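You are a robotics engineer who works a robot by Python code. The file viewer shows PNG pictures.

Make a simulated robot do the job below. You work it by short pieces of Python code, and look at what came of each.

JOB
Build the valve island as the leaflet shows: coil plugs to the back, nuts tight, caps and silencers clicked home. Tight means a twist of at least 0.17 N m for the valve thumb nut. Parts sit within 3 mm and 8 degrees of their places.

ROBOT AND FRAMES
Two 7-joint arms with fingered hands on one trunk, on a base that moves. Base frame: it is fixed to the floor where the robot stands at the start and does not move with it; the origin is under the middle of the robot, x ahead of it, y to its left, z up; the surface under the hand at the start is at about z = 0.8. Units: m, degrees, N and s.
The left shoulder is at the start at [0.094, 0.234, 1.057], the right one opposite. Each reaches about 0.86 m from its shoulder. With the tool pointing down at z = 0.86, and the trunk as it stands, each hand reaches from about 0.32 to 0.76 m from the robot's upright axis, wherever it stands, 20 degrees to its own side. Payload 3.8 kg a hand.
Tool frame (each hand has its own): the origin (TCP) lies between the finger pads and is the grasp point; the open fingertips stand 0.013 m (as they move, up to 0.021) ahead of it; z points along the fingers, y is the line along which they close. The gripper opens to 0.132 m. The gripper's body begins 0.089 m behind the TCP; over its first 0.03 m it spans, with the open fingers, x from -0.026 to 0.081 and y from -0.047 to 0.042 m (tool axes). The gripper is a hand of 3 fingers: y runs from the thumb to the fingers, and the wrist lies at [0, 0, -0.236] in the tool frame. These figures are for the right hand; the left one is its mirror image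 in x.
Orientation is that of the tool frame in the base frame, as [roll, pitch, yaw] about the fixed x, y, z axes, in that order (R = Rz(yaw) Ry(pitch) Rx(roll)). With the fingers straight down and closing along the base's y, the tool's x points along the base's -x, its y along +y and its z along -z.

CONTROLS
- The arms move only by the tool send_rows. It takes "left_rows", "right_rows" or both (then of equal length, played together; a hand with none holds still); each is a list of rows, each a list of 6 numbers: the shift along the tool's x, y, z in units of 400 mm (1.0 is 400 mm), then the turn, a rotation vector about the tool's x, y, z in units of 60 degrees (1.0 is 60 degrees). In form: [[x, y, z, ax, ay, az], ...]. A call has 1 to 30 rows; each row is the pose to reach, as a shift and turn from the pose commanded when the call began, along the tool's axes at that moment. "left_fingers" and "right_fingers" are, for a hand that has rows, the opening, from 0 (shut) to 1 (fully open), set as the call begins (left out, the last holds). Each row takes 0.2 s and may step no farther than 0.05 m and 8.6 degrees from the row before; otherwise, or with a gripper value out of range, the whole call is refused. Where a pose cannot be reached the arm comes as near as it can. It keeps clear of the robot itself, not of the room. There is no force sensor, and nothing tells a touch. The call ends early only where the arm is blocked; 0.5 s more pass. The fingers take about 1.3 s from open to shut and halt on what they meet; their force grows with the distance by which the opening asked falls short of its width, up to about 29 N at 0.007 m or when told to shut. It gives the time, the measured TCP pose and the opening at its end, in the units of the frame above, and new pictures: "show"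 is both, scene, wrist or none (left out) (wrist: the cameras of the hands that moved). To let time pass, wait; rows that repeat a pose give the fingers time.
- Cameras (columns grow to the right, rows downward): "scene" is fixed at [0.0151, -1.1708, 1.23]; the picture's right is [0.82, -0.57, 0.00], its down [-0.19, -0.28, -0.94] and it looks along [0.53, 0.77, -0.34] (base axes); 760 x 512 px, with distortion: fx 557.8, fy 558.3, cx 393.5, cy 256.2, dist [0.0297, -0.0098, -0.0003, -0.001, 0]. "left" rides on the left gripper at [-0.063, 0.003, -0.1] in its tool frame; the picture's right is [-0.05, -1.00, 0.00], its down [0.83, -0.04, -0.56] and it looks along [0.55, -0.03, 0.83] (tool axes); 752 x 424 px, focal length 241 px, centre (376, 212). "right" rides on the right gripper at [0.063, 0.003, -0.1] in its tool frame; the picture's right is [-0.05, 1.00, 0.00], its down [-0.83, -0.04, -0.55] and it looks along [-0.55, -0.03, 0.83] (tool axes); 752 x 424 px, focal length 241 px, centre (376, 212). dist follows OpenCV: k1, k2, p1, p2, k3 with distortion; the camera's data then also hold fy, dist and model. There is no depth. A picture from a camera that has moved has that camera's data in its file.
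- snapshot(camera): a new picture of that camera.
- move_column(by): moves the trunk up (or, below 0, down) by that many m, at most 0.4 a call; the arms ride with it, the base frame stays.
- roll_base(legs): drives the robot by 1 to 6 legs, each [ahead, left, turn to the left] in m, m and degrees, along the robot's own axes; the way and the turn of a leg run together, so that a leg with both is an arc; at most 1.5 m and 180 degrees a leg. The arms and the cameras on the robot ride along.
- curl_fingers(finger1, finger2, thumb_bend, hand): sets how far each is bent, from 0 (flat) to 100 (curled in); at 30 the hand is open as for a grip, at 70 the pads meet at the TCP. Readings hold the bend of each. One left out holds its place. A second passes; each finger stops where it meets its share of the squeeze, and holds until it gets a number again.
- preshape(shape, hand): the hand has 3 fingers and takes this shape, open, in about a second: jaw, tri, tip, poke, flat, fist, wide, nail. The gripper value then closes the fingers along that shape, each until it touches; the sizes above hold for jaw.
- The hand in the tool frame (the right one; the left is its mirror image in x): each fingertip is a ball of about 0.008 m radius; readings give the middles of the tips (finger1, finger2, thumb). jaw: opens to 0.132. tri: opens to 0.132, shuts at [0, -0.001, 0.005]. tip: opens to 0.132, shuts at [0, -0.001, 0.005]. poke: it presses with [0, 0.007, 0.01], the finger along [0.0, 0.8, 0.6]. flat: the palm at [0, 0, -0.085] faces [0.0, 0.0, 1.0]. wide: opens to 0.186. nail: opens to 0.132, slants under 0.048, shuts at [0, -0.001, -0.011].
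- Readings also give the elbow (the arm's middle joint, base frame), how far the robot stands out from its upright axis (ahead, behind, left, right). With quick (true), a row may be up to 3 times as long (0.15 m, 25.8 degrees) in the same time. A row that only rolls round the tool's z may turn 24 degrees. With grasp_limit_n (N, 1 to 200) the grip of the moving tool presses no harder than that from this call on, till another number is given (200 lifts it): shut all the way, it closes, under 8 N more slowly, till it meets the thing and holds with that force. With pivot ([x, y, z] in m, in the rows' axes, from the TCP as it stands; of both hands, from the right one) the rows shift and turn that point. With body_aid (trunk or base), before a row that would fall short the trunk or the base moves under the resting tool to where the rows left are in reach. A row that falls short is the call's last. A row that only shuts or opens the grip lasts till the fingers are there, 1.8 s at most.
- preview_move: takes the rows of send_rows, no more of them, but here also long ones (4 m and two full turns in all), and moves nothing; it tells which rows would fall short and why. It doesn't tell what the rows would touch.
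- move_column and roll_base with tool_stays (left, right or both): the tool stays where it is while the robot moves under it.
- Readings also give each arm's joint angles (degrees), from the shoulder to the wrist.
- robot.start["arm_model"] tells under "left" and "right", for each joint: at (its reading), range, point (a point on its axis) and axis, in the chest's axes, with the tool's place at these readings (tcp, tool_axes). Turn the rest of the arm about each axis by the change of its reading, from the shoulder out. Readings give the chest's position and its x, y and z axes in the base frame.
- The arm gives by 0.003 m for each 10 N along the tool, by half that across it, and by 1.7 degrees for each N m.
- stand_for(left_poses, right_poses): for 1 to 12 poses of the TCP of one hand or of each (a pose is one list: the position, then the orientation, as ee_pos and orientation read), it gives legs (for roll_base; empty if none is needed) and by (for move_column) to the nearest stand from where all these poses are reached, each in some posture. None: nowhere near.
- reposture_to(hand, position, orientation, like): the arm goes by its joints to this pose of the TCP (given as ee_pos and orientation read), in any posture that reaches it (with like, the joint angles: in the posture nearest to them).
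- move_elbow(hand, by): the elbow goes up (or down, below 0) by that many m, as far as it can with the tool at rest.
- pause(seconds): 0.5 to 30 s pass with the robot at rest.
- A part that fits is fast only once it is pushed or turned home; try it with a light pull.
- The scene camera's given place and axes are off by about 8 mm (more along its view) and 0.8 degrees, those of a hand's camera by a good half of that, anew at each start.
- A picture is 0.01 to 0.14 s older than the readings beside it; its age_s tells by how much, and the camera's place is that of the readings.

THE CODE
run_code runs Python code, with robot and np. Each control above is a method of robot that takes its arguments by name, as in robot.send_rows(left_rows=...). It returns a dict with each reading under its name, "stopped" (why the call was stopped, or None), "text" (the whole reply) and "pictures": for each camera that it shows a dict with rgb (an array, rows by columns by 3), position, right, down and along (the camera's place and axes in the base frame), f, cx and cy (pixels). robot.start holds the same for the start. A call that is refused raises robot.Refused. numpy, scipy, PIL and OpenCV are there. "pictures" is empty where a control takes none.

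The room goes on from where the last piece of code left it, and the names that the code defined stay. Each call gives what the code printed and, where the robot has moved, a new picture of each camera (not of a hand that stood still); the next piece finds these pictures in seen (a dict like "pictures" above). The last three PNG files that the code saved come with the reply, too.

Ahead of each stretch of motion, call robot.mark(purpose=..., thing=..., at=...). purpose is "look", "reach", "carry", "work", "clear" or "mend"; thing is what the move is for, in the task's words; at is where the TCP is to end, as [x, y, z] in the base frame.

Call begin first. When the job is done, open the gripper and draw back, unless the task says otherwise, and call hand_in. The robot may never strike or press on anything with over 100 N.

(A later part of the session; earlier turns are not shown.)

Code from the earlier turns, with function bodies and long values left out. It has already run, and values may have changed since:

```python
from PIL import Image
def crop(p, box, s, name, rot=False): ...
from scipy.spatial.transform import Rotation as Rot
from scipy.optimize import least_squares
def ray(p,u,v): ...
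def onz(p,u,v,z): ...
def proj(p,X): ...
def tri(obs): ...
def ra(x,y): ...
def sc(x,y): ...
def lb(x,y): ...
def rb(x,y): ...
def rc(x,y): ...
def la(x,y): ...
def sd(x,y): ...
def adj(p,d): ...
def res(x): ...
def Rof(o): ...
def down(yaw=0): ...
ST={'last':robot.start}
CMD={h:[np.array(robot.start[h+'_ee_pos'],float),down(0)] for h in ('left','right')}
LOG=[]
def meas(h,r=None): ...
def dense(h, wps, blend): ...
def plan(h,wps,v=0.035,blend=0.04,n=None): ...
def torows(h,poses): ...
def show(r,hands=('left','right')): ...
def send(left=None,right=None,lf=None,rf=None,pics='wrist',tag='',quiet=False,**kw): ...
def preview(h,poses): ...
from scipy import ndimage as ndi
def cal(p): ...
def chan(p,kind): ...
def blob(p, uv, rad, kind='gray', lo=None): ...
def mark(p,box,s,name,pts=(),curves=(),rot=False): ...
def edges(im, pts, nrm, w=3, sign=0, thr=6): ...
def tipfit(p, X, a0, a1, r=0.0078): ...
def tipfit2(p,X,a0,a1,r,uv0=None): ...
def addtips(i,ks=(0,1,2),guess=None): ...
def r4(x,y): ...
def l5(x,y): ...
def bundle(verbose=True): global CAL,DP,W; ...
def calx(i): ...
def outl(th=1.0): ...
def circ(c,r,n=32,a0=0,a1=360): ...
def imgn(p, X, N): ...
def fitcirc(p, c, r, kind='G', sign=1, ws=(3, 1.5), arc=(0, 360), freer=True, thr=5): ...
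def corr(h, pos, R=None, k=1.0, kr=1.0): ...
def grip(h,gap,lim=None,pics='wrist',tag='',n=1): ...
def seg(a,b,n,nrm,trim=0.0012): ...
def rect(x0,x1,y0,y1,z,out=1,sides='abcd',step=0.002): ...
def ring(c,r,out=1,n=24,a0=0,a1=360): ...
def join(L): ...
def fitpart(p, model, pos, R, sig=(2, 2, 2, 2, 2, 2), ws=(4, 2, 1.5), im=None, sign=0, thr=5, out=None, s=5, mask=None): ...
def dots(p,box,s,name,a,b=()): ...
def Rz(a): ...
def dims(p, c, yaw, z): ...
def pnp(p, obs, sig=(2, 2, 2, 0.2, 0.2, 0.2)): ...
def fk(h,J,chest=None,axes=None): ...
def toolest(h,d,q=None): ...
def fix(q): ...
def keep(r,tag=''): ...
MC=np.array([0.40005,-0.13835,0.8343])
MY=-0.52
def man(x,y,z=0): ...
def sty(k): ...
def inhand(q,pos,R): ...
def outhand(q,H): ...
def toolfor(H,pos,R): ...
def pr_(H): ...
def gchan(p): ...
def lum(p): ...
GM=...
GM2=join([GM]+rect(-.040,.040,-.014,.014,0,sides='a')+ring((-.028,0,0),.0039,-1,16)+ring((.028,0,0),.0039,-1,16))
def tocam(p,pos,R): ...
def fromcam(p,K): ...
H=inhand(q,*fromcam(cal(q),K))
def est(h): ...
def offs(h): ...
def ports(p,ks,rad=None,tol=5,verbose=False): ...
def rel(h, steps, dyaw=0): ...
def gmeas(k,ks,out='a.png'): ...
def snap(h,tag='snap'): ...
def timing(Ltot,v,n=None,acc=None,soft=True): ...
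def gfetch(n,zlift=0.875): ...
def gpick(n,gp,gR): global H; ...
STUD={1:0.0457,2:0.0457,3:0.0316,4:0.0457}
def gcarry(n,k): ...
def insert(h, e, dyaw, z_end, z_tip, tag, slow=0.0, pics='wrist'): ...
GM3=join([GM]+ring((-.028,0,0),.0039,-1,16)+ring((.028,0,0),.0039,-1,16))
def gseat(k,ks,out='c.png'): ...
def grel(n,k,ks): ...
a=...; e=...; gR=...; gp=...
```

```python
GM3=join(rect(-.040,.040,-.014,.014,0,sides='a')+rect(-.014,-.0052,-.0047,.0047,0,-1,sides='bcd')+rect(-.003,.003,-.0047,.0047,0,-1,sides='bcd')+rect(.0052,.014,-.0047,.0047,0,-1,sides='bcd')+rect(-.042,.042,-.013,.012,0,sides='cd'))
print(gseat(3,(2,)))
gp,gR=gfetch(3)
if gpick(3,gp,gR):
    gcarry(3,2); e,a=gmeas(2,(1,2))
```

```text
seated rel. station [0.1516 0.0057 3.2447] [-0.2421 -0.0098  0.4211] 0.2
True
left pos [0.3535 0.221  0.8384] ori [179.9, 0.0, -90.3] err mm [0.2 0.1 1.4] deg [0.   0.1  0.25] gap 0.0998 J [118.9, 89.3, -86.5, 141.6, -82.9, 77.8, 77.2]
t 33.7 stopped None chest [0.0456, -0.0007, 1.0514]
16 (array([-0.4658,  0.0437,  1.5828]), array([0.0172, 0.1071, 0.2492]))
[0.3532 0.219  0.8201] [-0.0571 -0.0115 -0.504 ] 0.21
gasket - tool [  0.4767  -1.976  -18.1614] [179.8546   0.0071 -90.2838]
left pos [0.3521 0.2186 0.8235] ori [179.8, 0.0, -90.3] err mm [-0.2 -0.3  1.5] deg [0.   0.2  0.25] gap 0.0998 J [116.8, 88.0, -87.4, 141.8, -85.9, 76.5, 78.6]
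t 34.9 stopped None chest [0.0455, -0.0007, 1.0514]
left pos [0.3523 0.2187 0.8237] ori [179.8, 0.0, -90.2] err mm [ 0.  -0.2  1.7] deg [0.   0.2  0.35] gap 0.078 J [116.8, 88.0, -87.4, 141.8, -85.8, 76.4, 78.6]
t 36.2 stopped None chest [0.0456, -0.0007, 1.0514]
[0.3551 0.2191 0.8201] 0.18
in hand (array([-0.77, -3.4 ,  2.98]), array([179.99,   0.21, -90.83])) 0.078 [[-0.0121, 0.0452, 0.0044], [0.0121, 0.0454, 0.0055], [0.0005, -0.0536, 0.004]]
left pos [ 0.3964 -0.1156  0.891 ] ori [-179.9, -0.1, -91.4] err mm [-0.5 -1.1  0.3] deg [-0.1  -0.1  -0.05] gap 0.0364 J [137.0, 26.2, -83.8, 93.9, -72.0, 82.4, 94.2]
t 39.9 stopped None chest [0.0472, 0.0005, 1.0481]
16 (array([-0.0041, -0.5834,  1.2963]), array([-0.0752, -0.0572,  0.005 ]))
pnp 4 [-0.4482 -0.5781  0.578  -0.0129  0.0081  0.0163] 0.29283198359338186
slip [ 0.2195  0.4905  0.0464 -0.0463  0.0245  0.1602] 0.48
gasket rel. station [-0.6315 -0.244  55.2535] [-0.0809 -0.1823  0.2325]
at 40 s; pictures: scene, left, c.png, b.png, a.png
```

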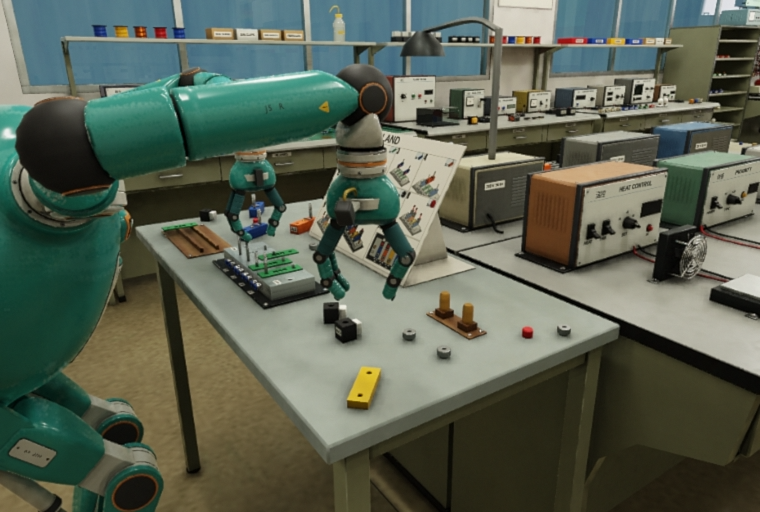

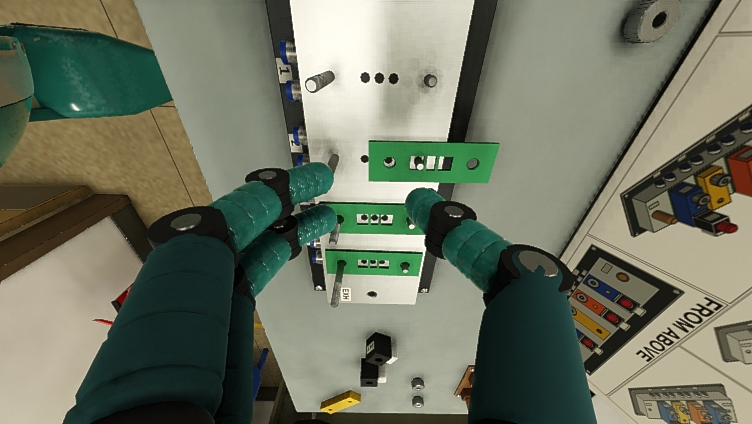

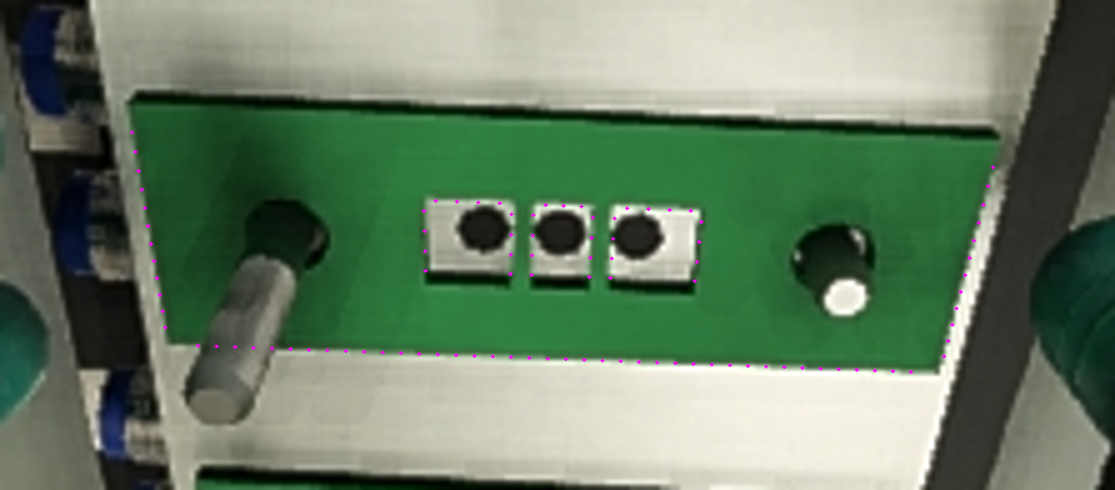

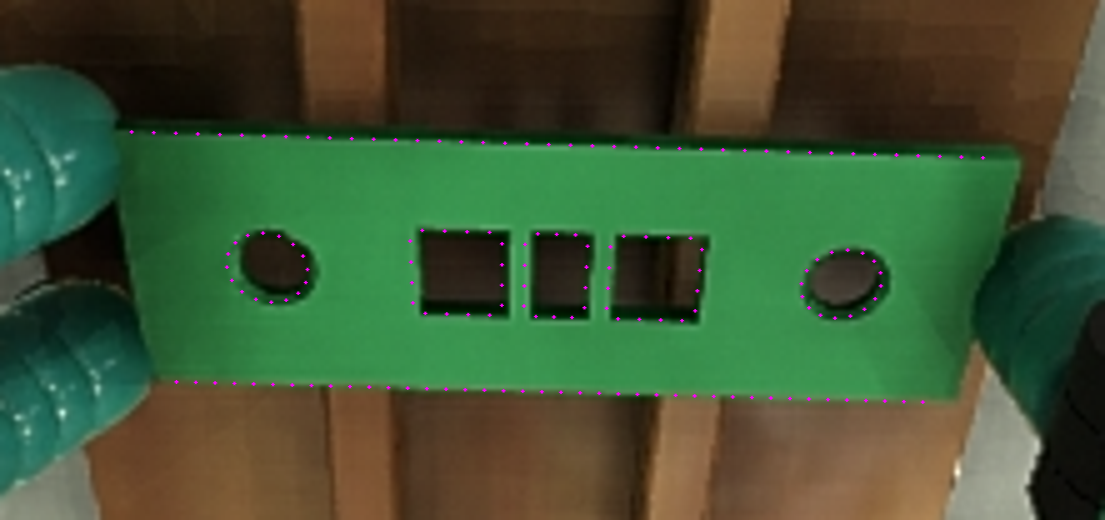

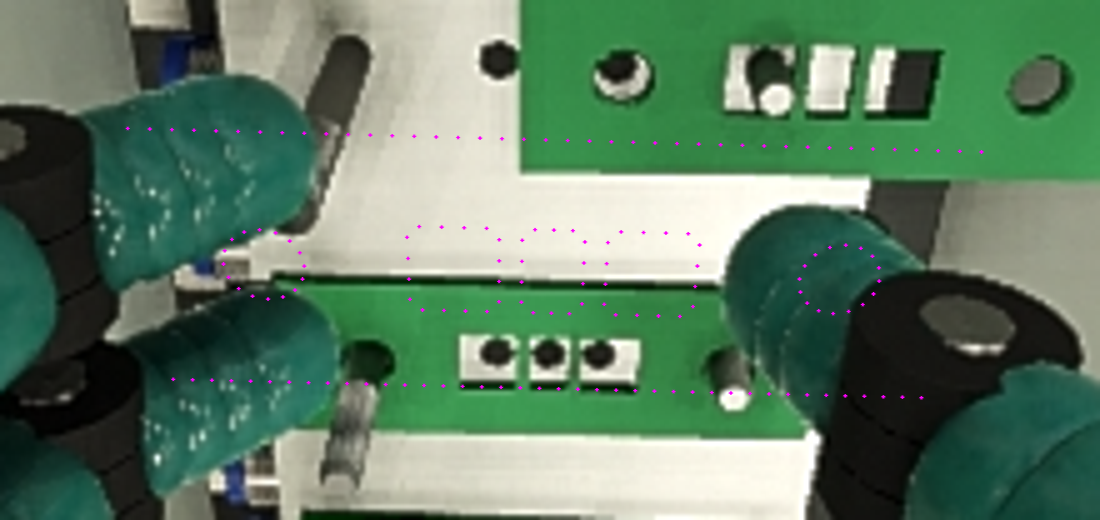

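```python
print([(i,q['cam'],q['tag']) for i,q in enumerate(LOG)][-6:])
crop(seen['scene'],(130,195,330,310),6,'a.png')
Image.fromarray(np.vstack([LOG[-3]['rgb'],LOG[-2]['rgb']])).save('b.png')
crop(LOG[-1],(300,110,520,230),6,'c.png')
print(ST['last']['text'])
```

```text
[(17, 'left', 'g2_over'), (18, 'left', 'g2_down'), (19, 'left', 'g2_rel'), (20, 'left', 'g3_pre'), (21, 'left', 'g3_grip'), (22, 'left', 'g3_over')]
time_s: 39.9
left_ee_pos: [0.3964, -0.1156, 0.891]
left_orientation: [-179.9, -0.1, -91.4]
left_finger_gap: 0.0364
left_shape: jaw
left_bend: [59.0, 59.0, 59.0]
left_fingertips: [[-0.0122, 0.0259, 0.0057], [0.0117, 0.0248, 0.0048], [0.0005, -0.0282, 0.0041]]
left_joint angles: [137.0, 26.2, -83.8, 93.9, -72.0, 82.4, 94.2]
left_elbow: [0.3956, 0.1807, 1.1559]
right_ee_pos: [0.3501, -0.6081, 0.9486]
right_orientation: [179.8, 0.1, -135.1]
right_finger_gap: 0.0468
right_shape: jaw
right_bend: [56.0, 56.0, 56.0]
right_fingertips: [[0.0127, 0.0318, 0.0053], [-0.0117, 0.031, 0.0046], [0.0002, -0.0325, 0.0046]]
right_joint angles: [114.8, 126.4, -82.8, 91.9, 106.4, -96.4, -142.4]
right_elbow: [0.0638, -0.5405, 1.1456]
left joints allow a turn about the tool's z of: [270.0, -100.0]
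trunk travel left (down, up): [-0.35, 0.132]
robot x, y, heading: [-0.0012, 0.0031, -0.1]
stands out: [0.473, 0.28, 0.3, 0.676]
chest position: [0.0472, 0.0005, 1.0481]
chest axes: [[0.8733, 0.0, -0.4871], [0.0, 1.0, 0.0], [0.4871, 0.0, 0.8733]]
at 40 s; pictures: a.png, b.png, c.png
```

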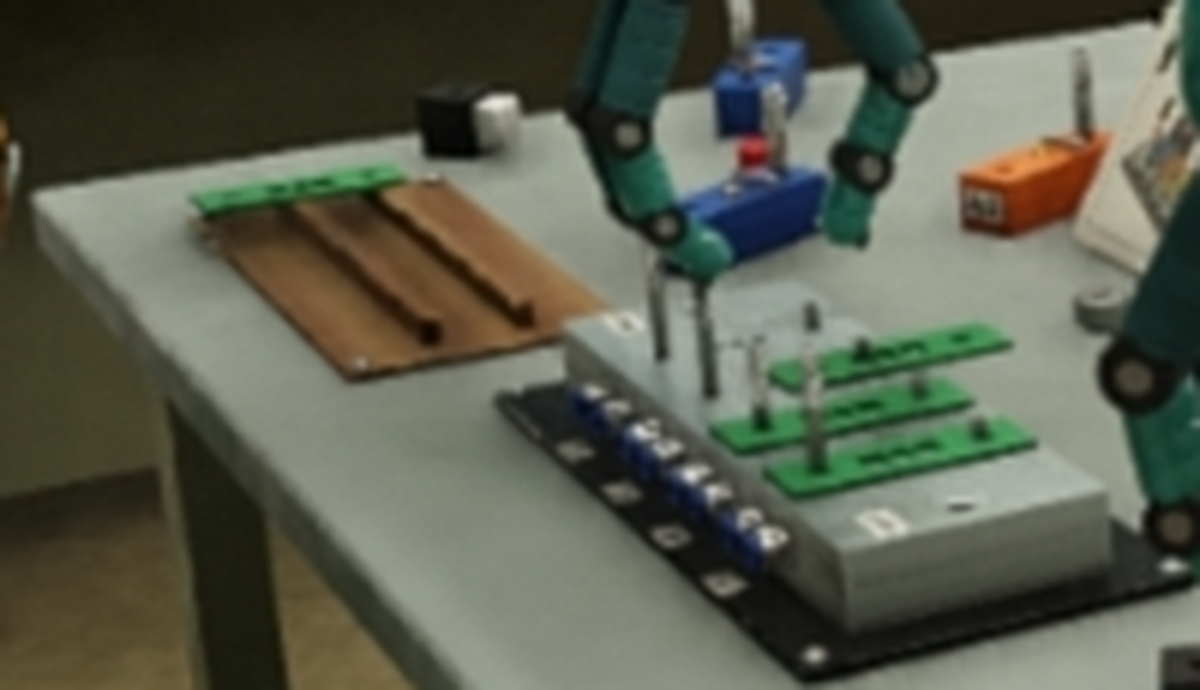

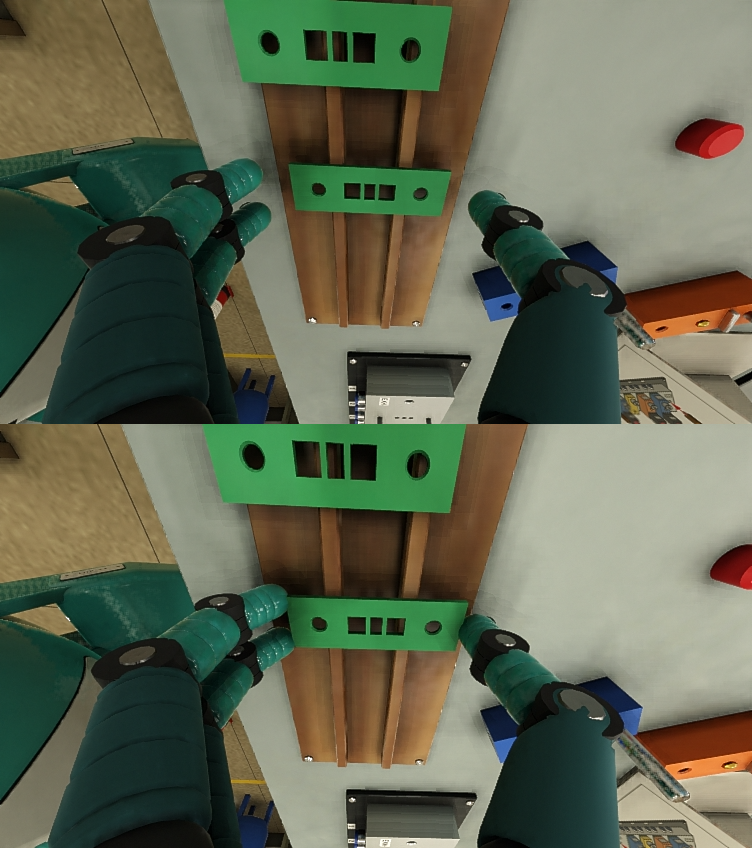

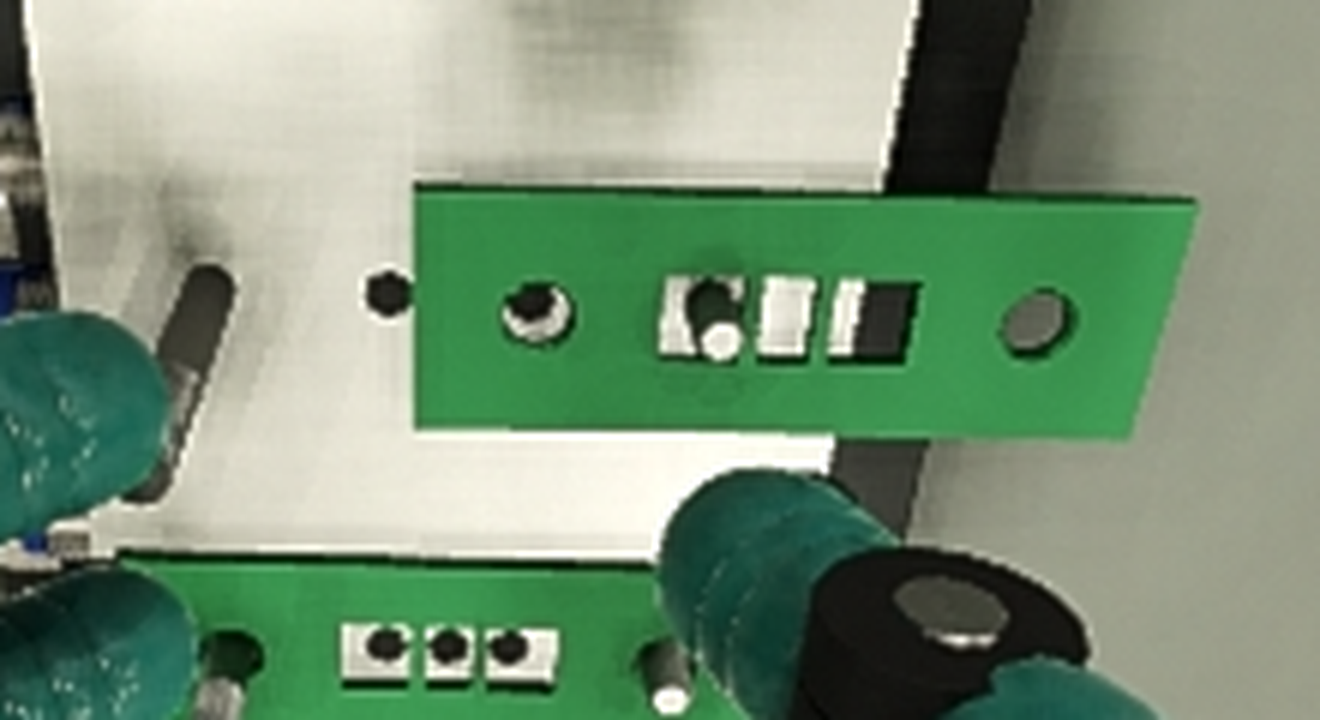

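```python
q=LOG[-1]; p=cal(q); ob=ports(p,(1,),verbose=True)
pp,x,rms=pnp(p,ob,sig=(0.7,0.7,0.7,0.06,0.06,0.06)); print(x)
GM4=join(rect(-.040,.040,-.014,.014,0,sides='a')+rect(-.014,-.0052,-.0047,.0047,0,-1,sides='bc')+rect(-.003,.003,-.0047,.0047,0,-1,sides='bcd')+rect(-.042,.042,-.013,.012,0,sides='cd'))
c=onz(pp,300+787/6-.5,110+320/6-.5,0.8373); print(c)
gp,gR,info=fitpart(pp,GM4,c,Rz(1),sig=(2,2,1,1,1,3),ws=(3,2,1.2),im=lum(p),sign=0,thr=3,out='a.png'); print(gp,gR.as_euler('xyz',degrees=True),info)
print('back edge of manifold',man(0.045,sty(2)),'gasket back end',gp+gR.apply([0.042,0,0]))
print(snap('left')['rgb'].shape); crop(LOG[-1],(230,110,520,280),4,'b.png')
# creep history: thumb position in pictures
for j in range(len(LOG)):
    d=LOG[j]['rd']
    if LOG[j]['cam']=='left' and d['left_finger_gap']<0.09: print(LOG[j]['tag'],d['left_finger_gap'],d['left_bend'],d['left_fingertips'])
```

```text
1 0 [0.4228 0.6567 0.    ] 0.0026946671128676236 0.08118403661167582
1 1 [0.4904 0.6345 0.    ] 0.002674130909501273 0.07938918867019393
1 2 [0.5039 0.6681 0.    ] 0.0026540959257211447 0.07708186918123372
[-0.4539 -0.6073  0.229  -0.0096  0.0075  0.0004]
[ 0.4368 -0.1151  0.8373]
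[ 0.437  -0.1154  0.8369] [-0.2889 -0.4208  0.5724] {'n': 81, 'of': 83, 'med': 0.14, 'dx': array([ 0.2826, -0.2931, -0.3794, -0.2831, -0.4248, -0.4287]), 'sd': array([0.0912, 0.2316, 0.4323, 0.8223, 0.5518, 0.2952])}
back edge of manifold [ 0.4453 -0.1148  0.8343] gasket back end [ 0.479  -0.115   0.8372]
(424, 752, 3)
g1_above 0.0451 [56.0, 56.0, 56.0] [[-0.0115, 0.0289, 0.005], [0.0124, 0.0304, 0.0055], [0.0007, -0.0318, 0.0035]]
g1_grip 0.0777 [47.0, 47.0, 46.0] [[-0.0124, 0.0455, 0.0051], [0.0119, 0.0465, 0.0052], [0.0003, -0.051, 0.0044]]
g1_over 0.0768 [47.0, 47.0, 46.0] [[-0.0125, 0.0453, 0.0047], [0.0122, 0.045, 0.0048], [0.0003, -0.051, 0.0044]]
g1_on 0.0769 [47.0, 47.0, 46.0] [[-0.0125, 0.0453, 0.0047], [0.0122, 0.045, 0.0048], [0.0003, -0.051, 0.0044]]
snap 0.0769 [47.0, 47.0, 46.0] [[-0.0125, 0.0453, 0.0047], [0.0122, 0.045, 0.0048], [0.0003, -0.051, 0.0044]]
g1_down 0.0769 [47.0, 47.0, 46.0] [[-0.0125, 0.0453, 0.0047], [0.0122, 0.045, 0.0048], [0.0003, -0.051, 0.0044]]
g2_grip 0.0775 [47.0, 47.0, 45.0] [[-0.0125, 0.0452, 0.0053], [0.0112, 0.0443, 0.0054], [0.0004, -0.0518, 0.0043]]
g2_over 0.0763 [48.0, 48.0, 45.0] [[-0.0119, 0.0443, 0.0052], [0.0127, 0.0435, 0.0051], [0.0004, -0.0518, 0.0043]]
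g2_down 0.0765 [48.0, 48.0, 45.0] [[-0.0119, 0.046, 0.0047], [0.012, 0.0447, 0.0051], [0.0, -0.0512, 0.0039]]
g3_grip 0.078 [47.0, 47.0, 45.0] [[-0.0121, 0.0452, 0.0044], [0.0121, 0.0454, 0.0055], [0.0005, -0.0536, 0.004]]
g3_over 0.0364 [59.0, 59.0, 59.0] [[-0.0122, 0.0259, 0.0057], [0.0117, 0.0248, 0.0048], [0.0005, -0.0282, 0.0041]]
snap 0.0364 [59.0, 59.0, 59.0] [[-0.0122, 0.0259, 0.0057], [0.0117, 0.0248, 0.0048], [0.0005, -0.0282, 0.0041]]
at 41 s; pictures: a.png, b.png
```

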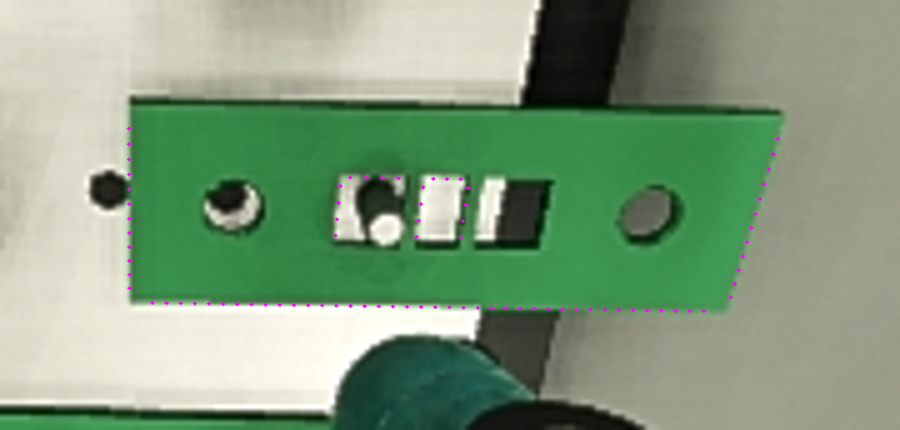

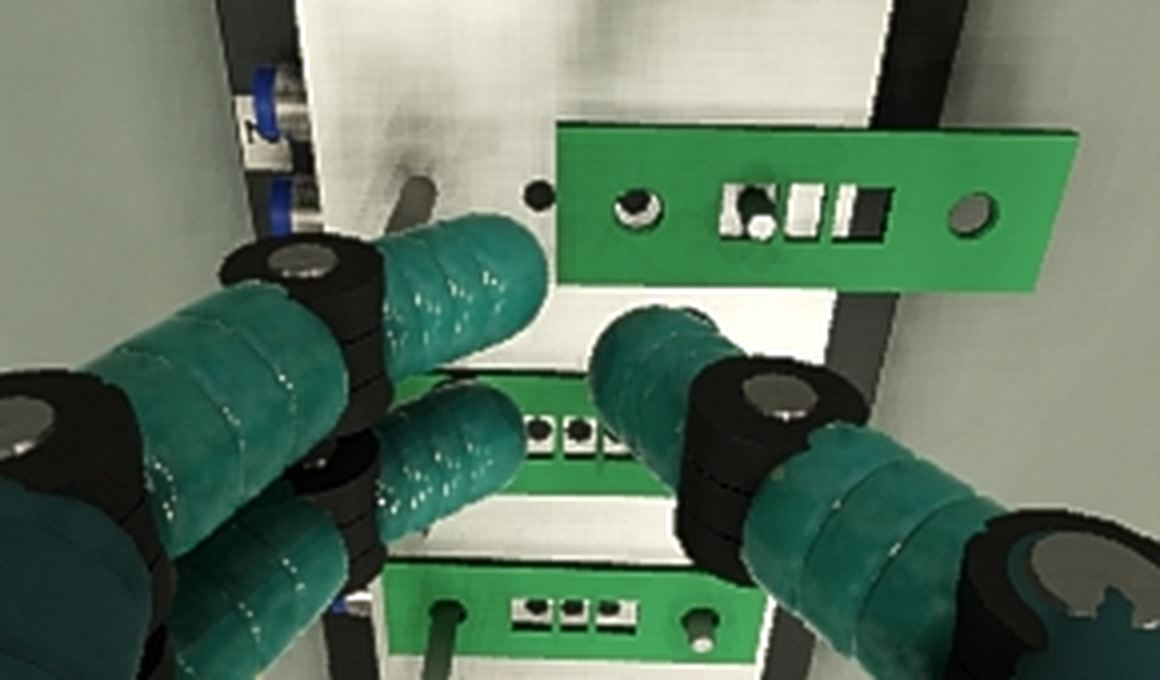

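```python
def tilt(th): return Rot.from_rotvec([-np.radians(th),0,0])
robot.mark(purpose='mend',thing='fallen gasket 3: regrip its overhanging end',at=[0.4655,-0.115,0.8404])
c=CMD['left'][0]
pl=plan('left',[((c[0]+0.003,c[1],0.91),),((0.4655,-0.115,0.905),down(15)),((0.4655,-0.1148,0.854),down(0.6)*tilt(1.3))],v=0.042,blend=[0.012,0.03])
print(len(pl))
r=send(pl,lf=0.044,tag='g3_re_pre',grasp_limit_n=5); print(offs('left'))
q=LOG[-1]; p=cal(q)
GM5=join(rect(-.040,.040,-.014,.014,0,sides='ab')+rect(-.003,.003,-.0047,.0047,0,-1)+rect(.0052,.014,-.0047,.0047,0,-1)+ring((.028,0,0),.0039,-1,16))
gp,gR,info=fitpart(p,GM5,(0.437,-0.1154,0.8373),Rz(0.57),sig=(2,2,1,.1,.1,2),ws=(3,2,1.2),im=lum(p),sign=0,thr=3,out='a.png'); print(gp,gR.as_euler('xyz',degrees=True),info)
print('tool',q['tool'][0],q['tool'][1].as_euler('xyz',degrees=True),r['left_fingertips'])
```

```text
17
left pos [ 0.4676 -0.1151  0.8545] ori [178.9, -0.2, -179.4] err mm [ 2.1 -0.3  0.5] deg [-0.2  0.2  0. ] gap 0.042 J [127.1, 22.2, -79.7, 79.3, -81.4, 88.6, -5.2]
t 44.7 stopped None chest [0.0472, 0.0005, 1.0481]
(array([1.9871, 0.1346, 0.4728]), array([-0.1689,  0.1993, -0.0362]))
[ 0.4378 -0.1153  0.8376] [-0.005  -0.0137  0.371 ] {'n': 125, 'of': 126, 'med': 0.17, 'dx': array([ 0.8453,  0.076 ,  0.2698, -0.0049, -0.0137, -0.199 ]), 'sd': array([0.2186, 0.0377, 0.2853, 0.1003, 0.1012, 0.0941])}
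tool [ 0.4674 -0.115   0.8541] [ 178.8602   -0.2192 -179.4414] [[-0.0123, 0.0293, 0.0063], [0.0121, 0.0305, 0.0062], [0.0, -0.0312, 0.0048]]
at 45 s; pictures: scene, left, a.png
```

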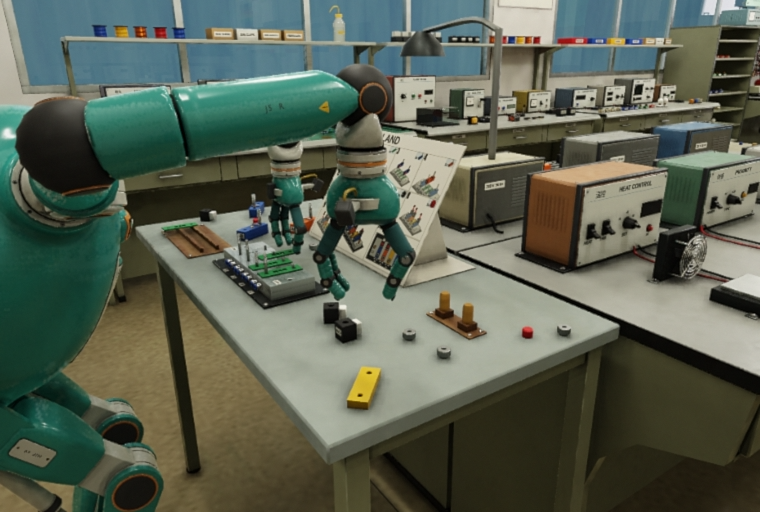

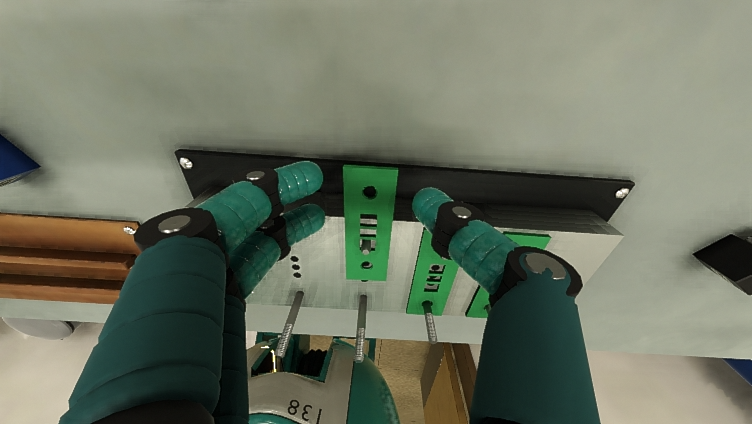

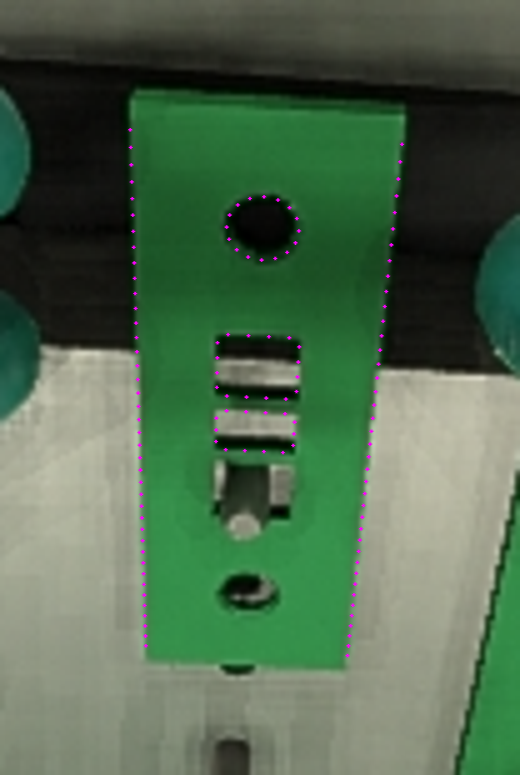

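```python
d=(gp-q['tool'][0])*1000+[28.4,1.0,3.3]; print(d)
send(plan('left',[(CMD['left'][0]+d/1000,)],v=0.01),tag='g3_re_low')
r=grip('left',0,5,tag='g3_re_grip'); print(r['left_fingertips'])
for j in (-2,-1):
    q=LOG[j]; p=cal(q)
    g2,R2,info=fitpart(p,GM5,gp,gR,sig=(2,2,1,.5,.5,2),ws=(3,2,1.2),im=lum(p),sign=0,thr=3,out='a.png'); print(g2,R2.as_euler('xyz',degrees=True),info['med'],pr_(inhand(q,g2,R2)))
crop(LOG[-1],(270,140,480,320),6,'b.png')
```

```text
[ -1.189    0.6558 -13.2115]
left pos [ 0.4654 -0.1153  0.8427] ori [178.9, -0.2, -179.4] err mm [ 1.1 -1.2  1.9] deg [-0.2  0.2  0. ] gap 0.0422 J [126.1, 22.0, -80.3, 80.2, -82.3, 87.6, -4.4]
t 45.9 stopped None chest [0.0473, 0.0005, 1.0481]
left pos [ 0.4655 -0.1154  0.8428] ori [178.9, -0.2, -179.4] err mm [ 1.2 -1.3  2. ] deg [-0.2  0.2  0. ] gap 0.0225 J [126.1, 22.1, -80.3, 80.1, -82.3, 87.6, -4.4]
t 47.3 stopped None chest [0.0473, 0.0005, 1.0481]
[[-0.012, 0.0204, 0.0062], [0.0123, 0.0205, 0.0051], [-0.0003, -0.0206, 0.0054]]
[ 0.4381 -0.1152  0.8375] [0.0376 0.0648 0.2731] 0.19 (array([26.62, -0.23,  4.54]), array([ 178.88,    0.14, -179.67]))
[ 0.4386 -0.1145  0.8381] [-0.0134  1.3683 -0.6742] 0.2 (array([26.66,  0.38,  4.14]), array([ 178.86,   -1.14, -178.66]))
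at 47 s; pictures: scene, left, a.png, b.png
```

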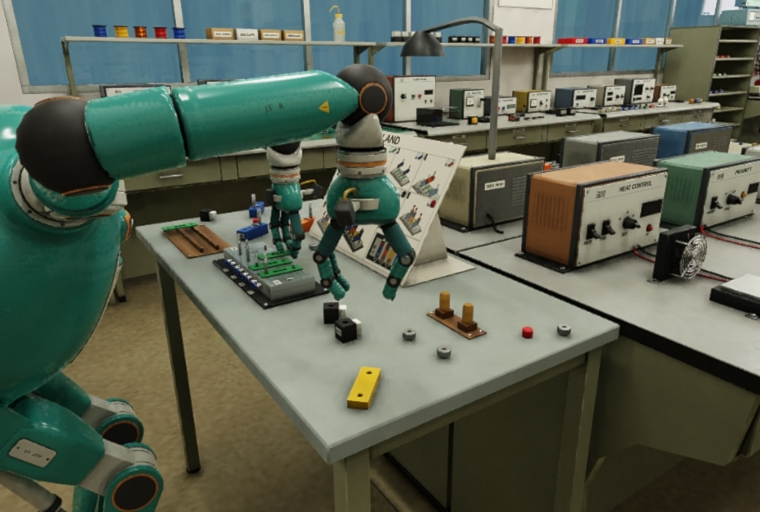

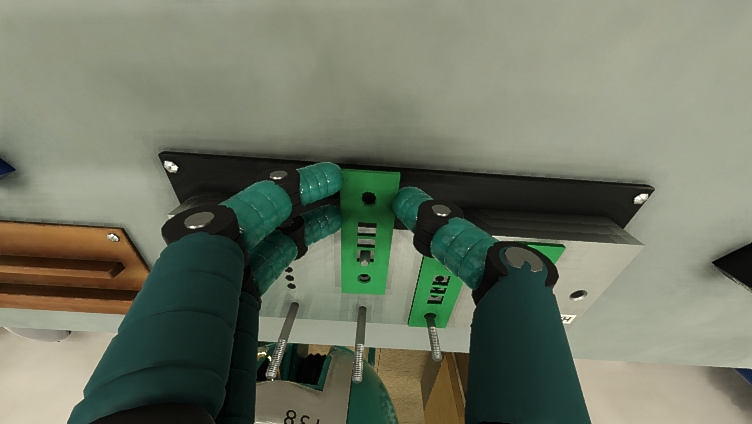

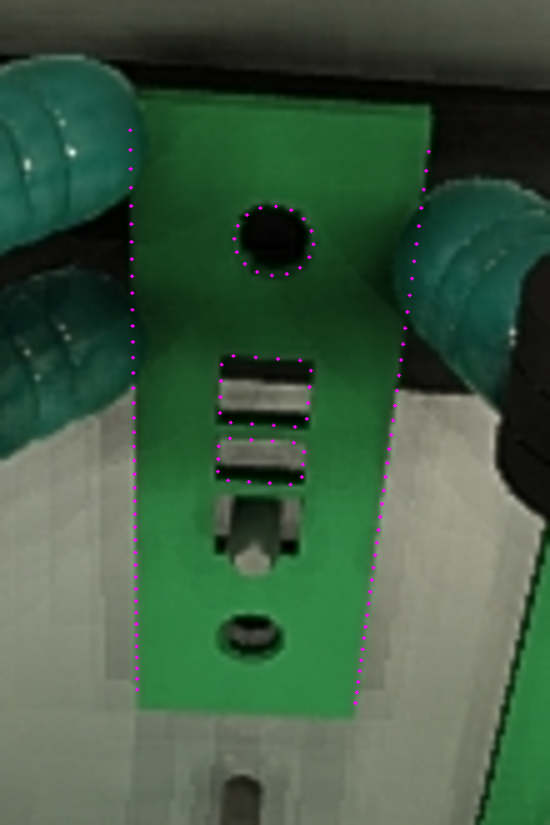

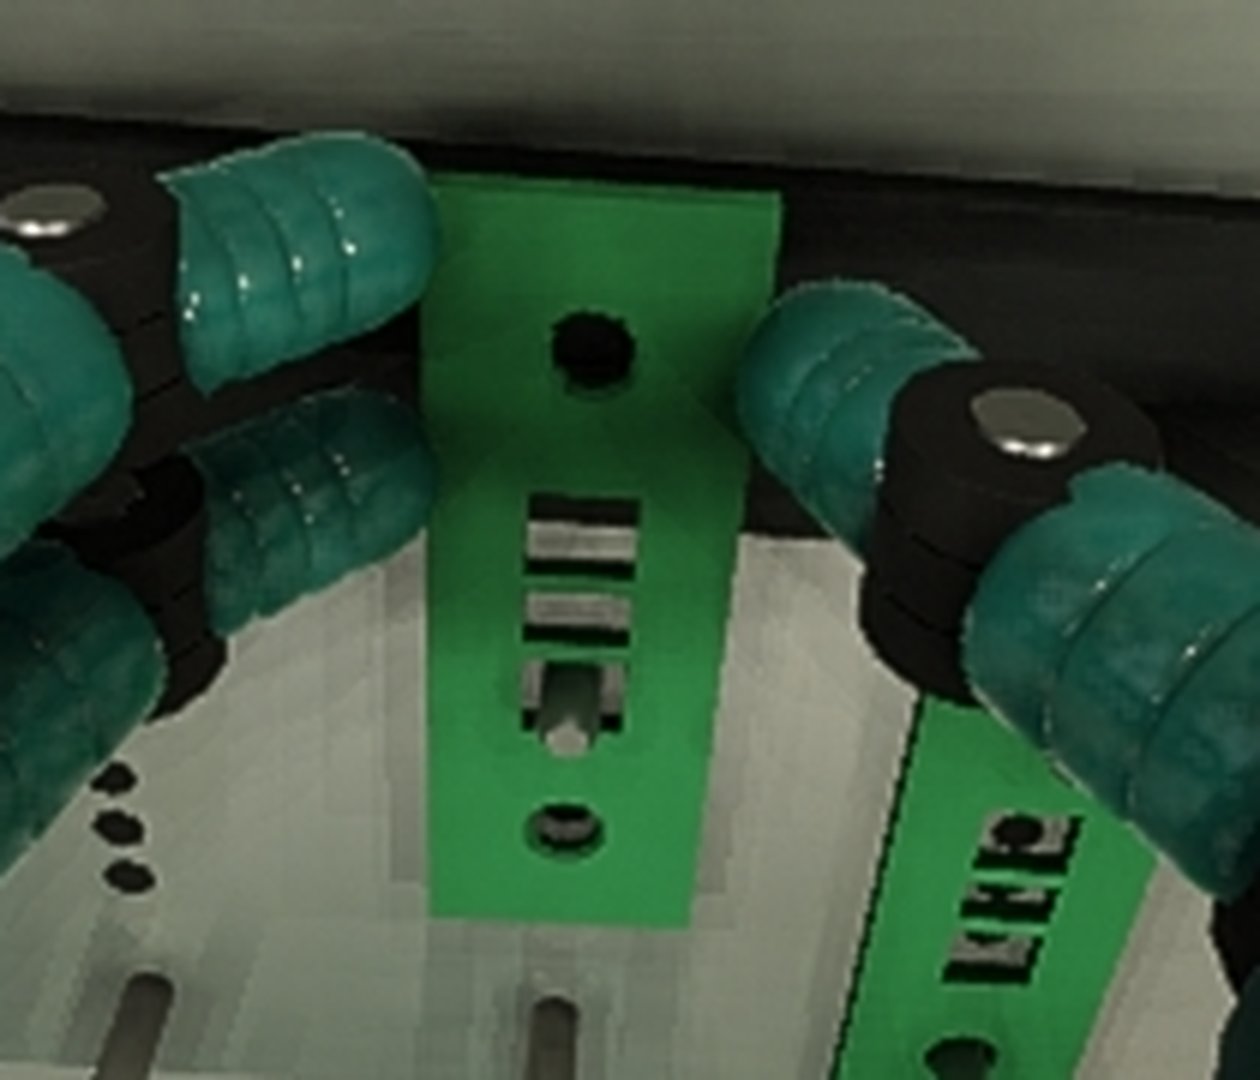

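```python
H=inhand(q,g2,R2)
tp,tR=toolfor(H,man(0,sty(2),0.0457+0.003+0.007),Rz(MY)); print(tp,tR.as_euler('xyz',degrees=True))
o,oa=offs('left'); tp=tp-o/1000; tR=Rot.from_rotvec(-np.radians(oa))*tR
robot.mark(purpose='mend',thing='gasket 3 onto station 2',at=[float(tp[0]),float(tp[1]),0.846])
c=CMD['left'][0]
pl=rel('left',[(0,0,3),(0,0,9),(0,0,17)])
sv=list(CMD['left']); CMD['left']=list(pl[-1])
pl+=plan('left',[((c[0],c[1],tp[2]+0.008),tR),((tp[0],tp[1],tp[2]+0.006),),(tp,)],v=0.018,blend=[0.012,0.005]); CMD['left']=sv
r=send(pl,tag='g3_re_over'); print(len(pl),offs('left'),r['left_fingertips'])
q=LOG[-1]; p=cal(q); ob=ports(p,(1,2),verbose=True)
g0,R0=outhand(q,H)
GM6=join([GM5]+ring((-.028,0,0),.0039,-1,16)+rect(-.014,-.0052,-.0047,.0047,0,-1)+rect(-.042,.042,-.013,.013,0,sides='c'))
gp,gR,info=fitpart(p,GM6,g0,R0,sig=(1,1,1,1,1,1),ws=(3,2,1.2),im=lum(p),sign=0,thr=3,out='a.png'); print(info)
print('rel. station',Rz(-MY).apply(gp-man(0,sty(2)))*1000,(Rz(-MY)*gR).as_euler('xyz',degrees=True))
crop(q,(250,130,500,330),5,'b.png')
```

```text
[ 0.4268 -0.1144  0.8947] [ 178.8825    1.1627 -179.1999]
left pos [ 0.425  -0.1126  0.8934] ori [178.6, 1.2, -179.3] err mm [-0.7  1.3  0.8] deg [ 0.09  0.15 -0.03] gap 0.0227 J [131.7, 24.6, -77.8, 88.7, -78.3, 90.2, 3.3]
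t 49.8 stopped None chest [0.0473, 0.0005, 1.048]
11 (array([-0.282 ,  1.4589,  1.2631]), array([ 0.0538,  0.1115, -0.0498])) [[-0.012, 0.0204, 0.0062], [0.0123, 0.0205, 0.0051], [-0.0003, -0.0206, 0.0054]]
bad port 1 0 None
1 1 [1.5155 1.2573 0.    ] 0.0027330420705646624 0.16401361282133212
bad port 1 2 (array([ 0.3948, -0.0666,  0.8348]), np.float64(0.00526345649997882), np.float64(0.4523873868575969))
bad port 2 0 None
bad port 2 1 (array([ 0.4   , -0.1135,  0.8348]), np.float64(0.0020695687549199763), np.float64(0.3016209555840046))
bad port 2 2 (array([ 0.3929, -0.1137,  0.8348]), np.float64(0.002644270199273147), np.float64(0.23885895395313614))
{'n': 167, 'of': 171, 'med': 0.17, 'dx': array([-0.582 ,  0.0475, -1.239 ,  1.4148, -0.3421, -0.3368]), 'sd': array([0.2036, 0.0416, 0.2475, 0.8746, 0.1982, 0.0867])}
rel. station [-2.3952  1.9816 53.7267] [ 1.7346 -0.3753 -0.5135]
at 50 s; pictures: scene, left, a.png, b.png
```

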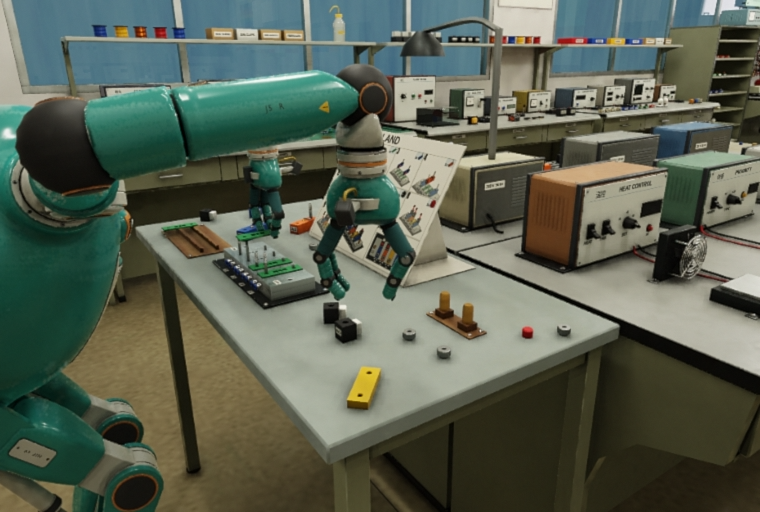

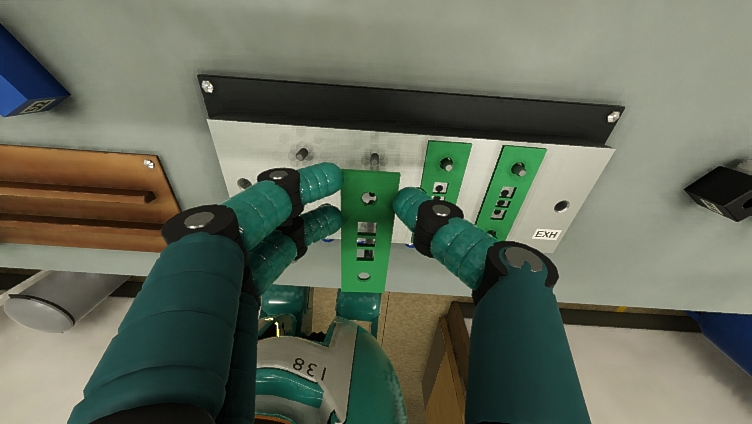

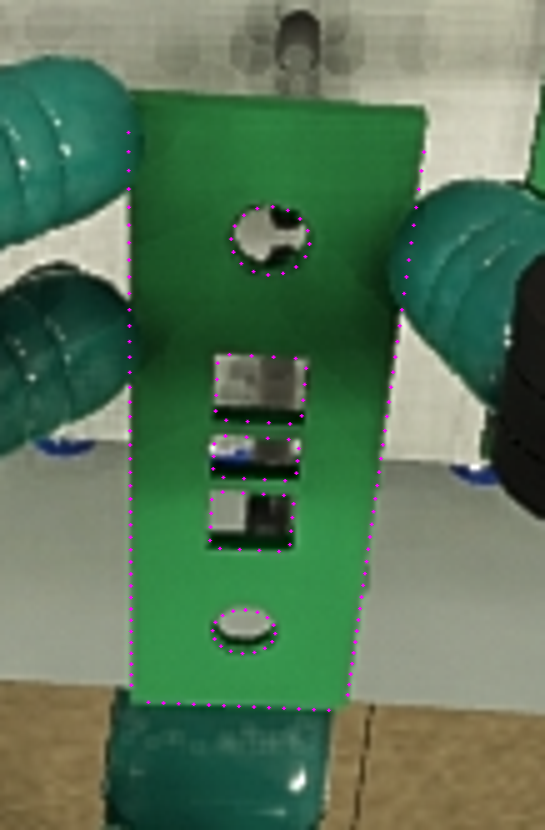

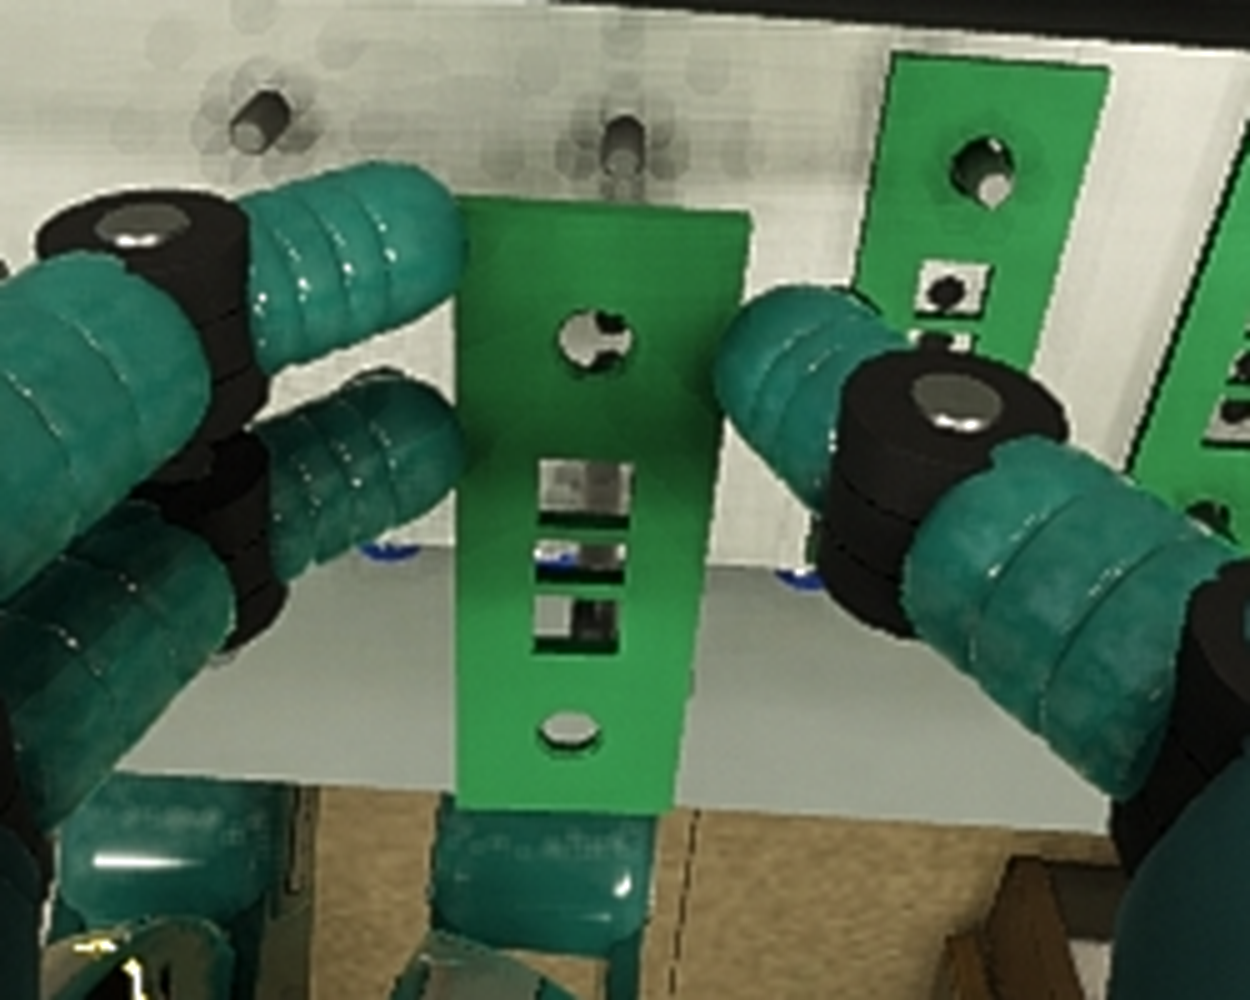

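```python
def fitpart(p,model,pos,R,sig=(2,2,2,2,2,2),ws=(4,2,1.5),im=None,sign=0,thr=5,out=None,s=5,mask=None,bias=0.001):
    P,T,N=model; pos0=np.array(pos,float); R0=R; x=np.zeros(7); sig=np.r_[np.array(sig,float),bias]
    im=p['rgb'].astype(float) if im is None else im
    def pose(x): return pos0+x[:3]/1000, Rot.from_rotvec(np.radians(x[3:6]))*R0
    for w in ws:
        q,Rq=pose(x); X=q+Rq.apply(P); a=proj(p,X); t=proj(p,X+1e-4*Rq.apply(T))-a
        n=np.stack([t[:,1],-t[:,0]],1); n/=np.linalg.norm(n,axis=1)[:,None]
        n*=np.sign(((proj(p,X+1e-4*Rq.apply(N))-a)*n).sum(1))[:,None]
        e,ok=edges(im,a,n,w,sign,thr)
        if mask is not None: ok&=~mask[np.clip(e[:,1].round().astype(int),0,mask.shape[0]-1),np.clip(e[:,0].round().astype(int),0,mask.shape[1]-1)]
        def f(x):
            q,Rq=pose(x); return np.r_[(((proj(p,q+Rq.apply(P[ok]))-e[ok])*n[ok]).sum(1)+x[6])/0.5,x/sig]
        so=least_squares(f,x,loss='soft_l1',f_scale=0.7); x=so.x
    q,Rq=pose(x); rr=so.fun[:-7]*0.5
    info=dict(n=int(ok.sum()),of=len(P),med=round(float(np.median(np.abs(rr))),2),dx=np.round(x,2),sd=np.round(np.sqrt(np.diag(np.linalg.inv(so.jac.T@so.jac))),2))
    if out:
        a=proj(p,q+Rq.apply(P))[ok]; lo=np.maximum(a.min(0)-25,0).astype(int); hi=np.minimum(a.max(0)+25,[p['rgb'].shape[1],p['rgb'].shape[0]]).astype(int)
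        s=min(s,1400/(hi[0]-lo[0]),1100/(hi[1]-lo[1]))
        dots(p,(lo[0],lo[1],hi[0],hi[1]),s,out,a)
    return q,Rq,info
def fingermask(p,grow=5):
    a=ndi.gaussian_filter(p['rgb'].astype(float),(1,1,0)); R_,G_,B_=a[...,0],a[...,1],a[...,2]
    m=(G_>1.5*R_+4)&(B_>0.72*G_)&(B_<1.15*G_)&(B_>1.3*R_)
    m=ndi.binary_opening(m,iterations=2)
    m=ndi.binary_closing(np.pad(m,30,mode='edge'),structure=np.ones((3,3)),iterations=18)[30:-30,30:-30]&ndi.binary_dilation(m,iterations=22)|m
    return ndi.binary_dilation(m,iterations=grow)
def camfrom(p,mp,mR):
    # correct the camera so that the manifold, fitted at (mp,mR), is at its nominal place
    D=Rz(MY)*mR.inv(); q=dict(p); q['position']=MC+D.apply(p['position']-mp)
    for k in('right','down','along'): q[k]=D.apply(p[k])
    return q
MM=join([seg((.045,-.132,0),(.045,.132,0),50,(1,0,0)),seg((-.04,-.132,0),(.045,-.132,0),20,(0,-1,0)),seg((0.005,.132,0),(.045,.132,0),10,(0,1,0)),seg((-.045,-.132,0),(-.045,-.105,0),8,(-1,0,0))]
  +sum([ring((.028,sty(k),0.010),0.002,1,12) for k in (1,3,4)],[])+ring((0,-.118,0),0.0045,-1,20))
q=LOG[-1]; p=cal(q)
mp,mR,info=fitpart(p,MM,MC,Rz(MY),sig=(.8,.8,.8,.06,.06,.06),ws=(3,2,1.2),im=lum(p),out='b.png',mask=fingermask(p),bias=0.3); print(info)
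pp=camfrom(p,mp,mR)
for j in (-2,-1):
    qq=LOG[j]; pj=cal(qq); g0,R0=outhand(qq,H)
    gp,gR,info=fitpart(pj,GM6,g0,R0,sig=(1,1,1,.5,1,1),ws=(2,1.2),im=lum(pj),sign=0,thr=3,out='a.png',bias=0.5,mask=fingermask(pj,2)); print(info,pr_(inhand(qq,gp,gR)))
g1,R1=fromcam(pp,tocam(p,gp,gR)); print('rel. station',Rz(-MY).apply(g1-man(0,sty(2)))*1000,(Rz(-MY)*R1).as_euler('xyz',degrees=True))
print('front hole rel stud',Rz(-MY).apply(g1+R1.apply([-.028,0,-0.003])-man(-.028,sty(2),0.0457))*1000)
```

```text
{'n': 139, 'of': 144, 'med': 0.21, 'dx': array([ 0.54,  0.3 ,  0.46,  0.05, -0.04,  0.1 ,  0.15]), 'sd': array([0.09, 0.11, 0.13, 0.06, 0.08, 0.04, 0.09])}
{'n': 151, 'of': 171, 'med': 0.19, 'dx': array([ 0.01, -0.01, -0.01,  0.14,  0.41, -0.02, -0.05]), 'sd': array([0.28, 0.04, 0.34, 0.46, 0.23, 0.11, 0.06])} (array([26.65,  0.37,  4.15]), array([ 178.99,   -1.55, -178.63]))
{'n': 140, 'of': 171, 'med': 0.2, 'dx': array([-0.22,  0.08, -0.75,  0.44, -0.55, -0.27, -0.08]), 'sd': array([0.3 , 0.04, 0.37, 0.8 , 0.35, 0.11, 0.06])} (array([26.9 ,  0.44,  4.89]), array([ 179.3 ,   -0.59, -178.39]))
rel. station [-2.4919  1.7648 53.7301] [ 0.7089 -0.5606 -0.552 ]
front hole rel stud [-2.4596  2.0714  4.7565]
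at 50 s; pictures: b.png, a.png
```

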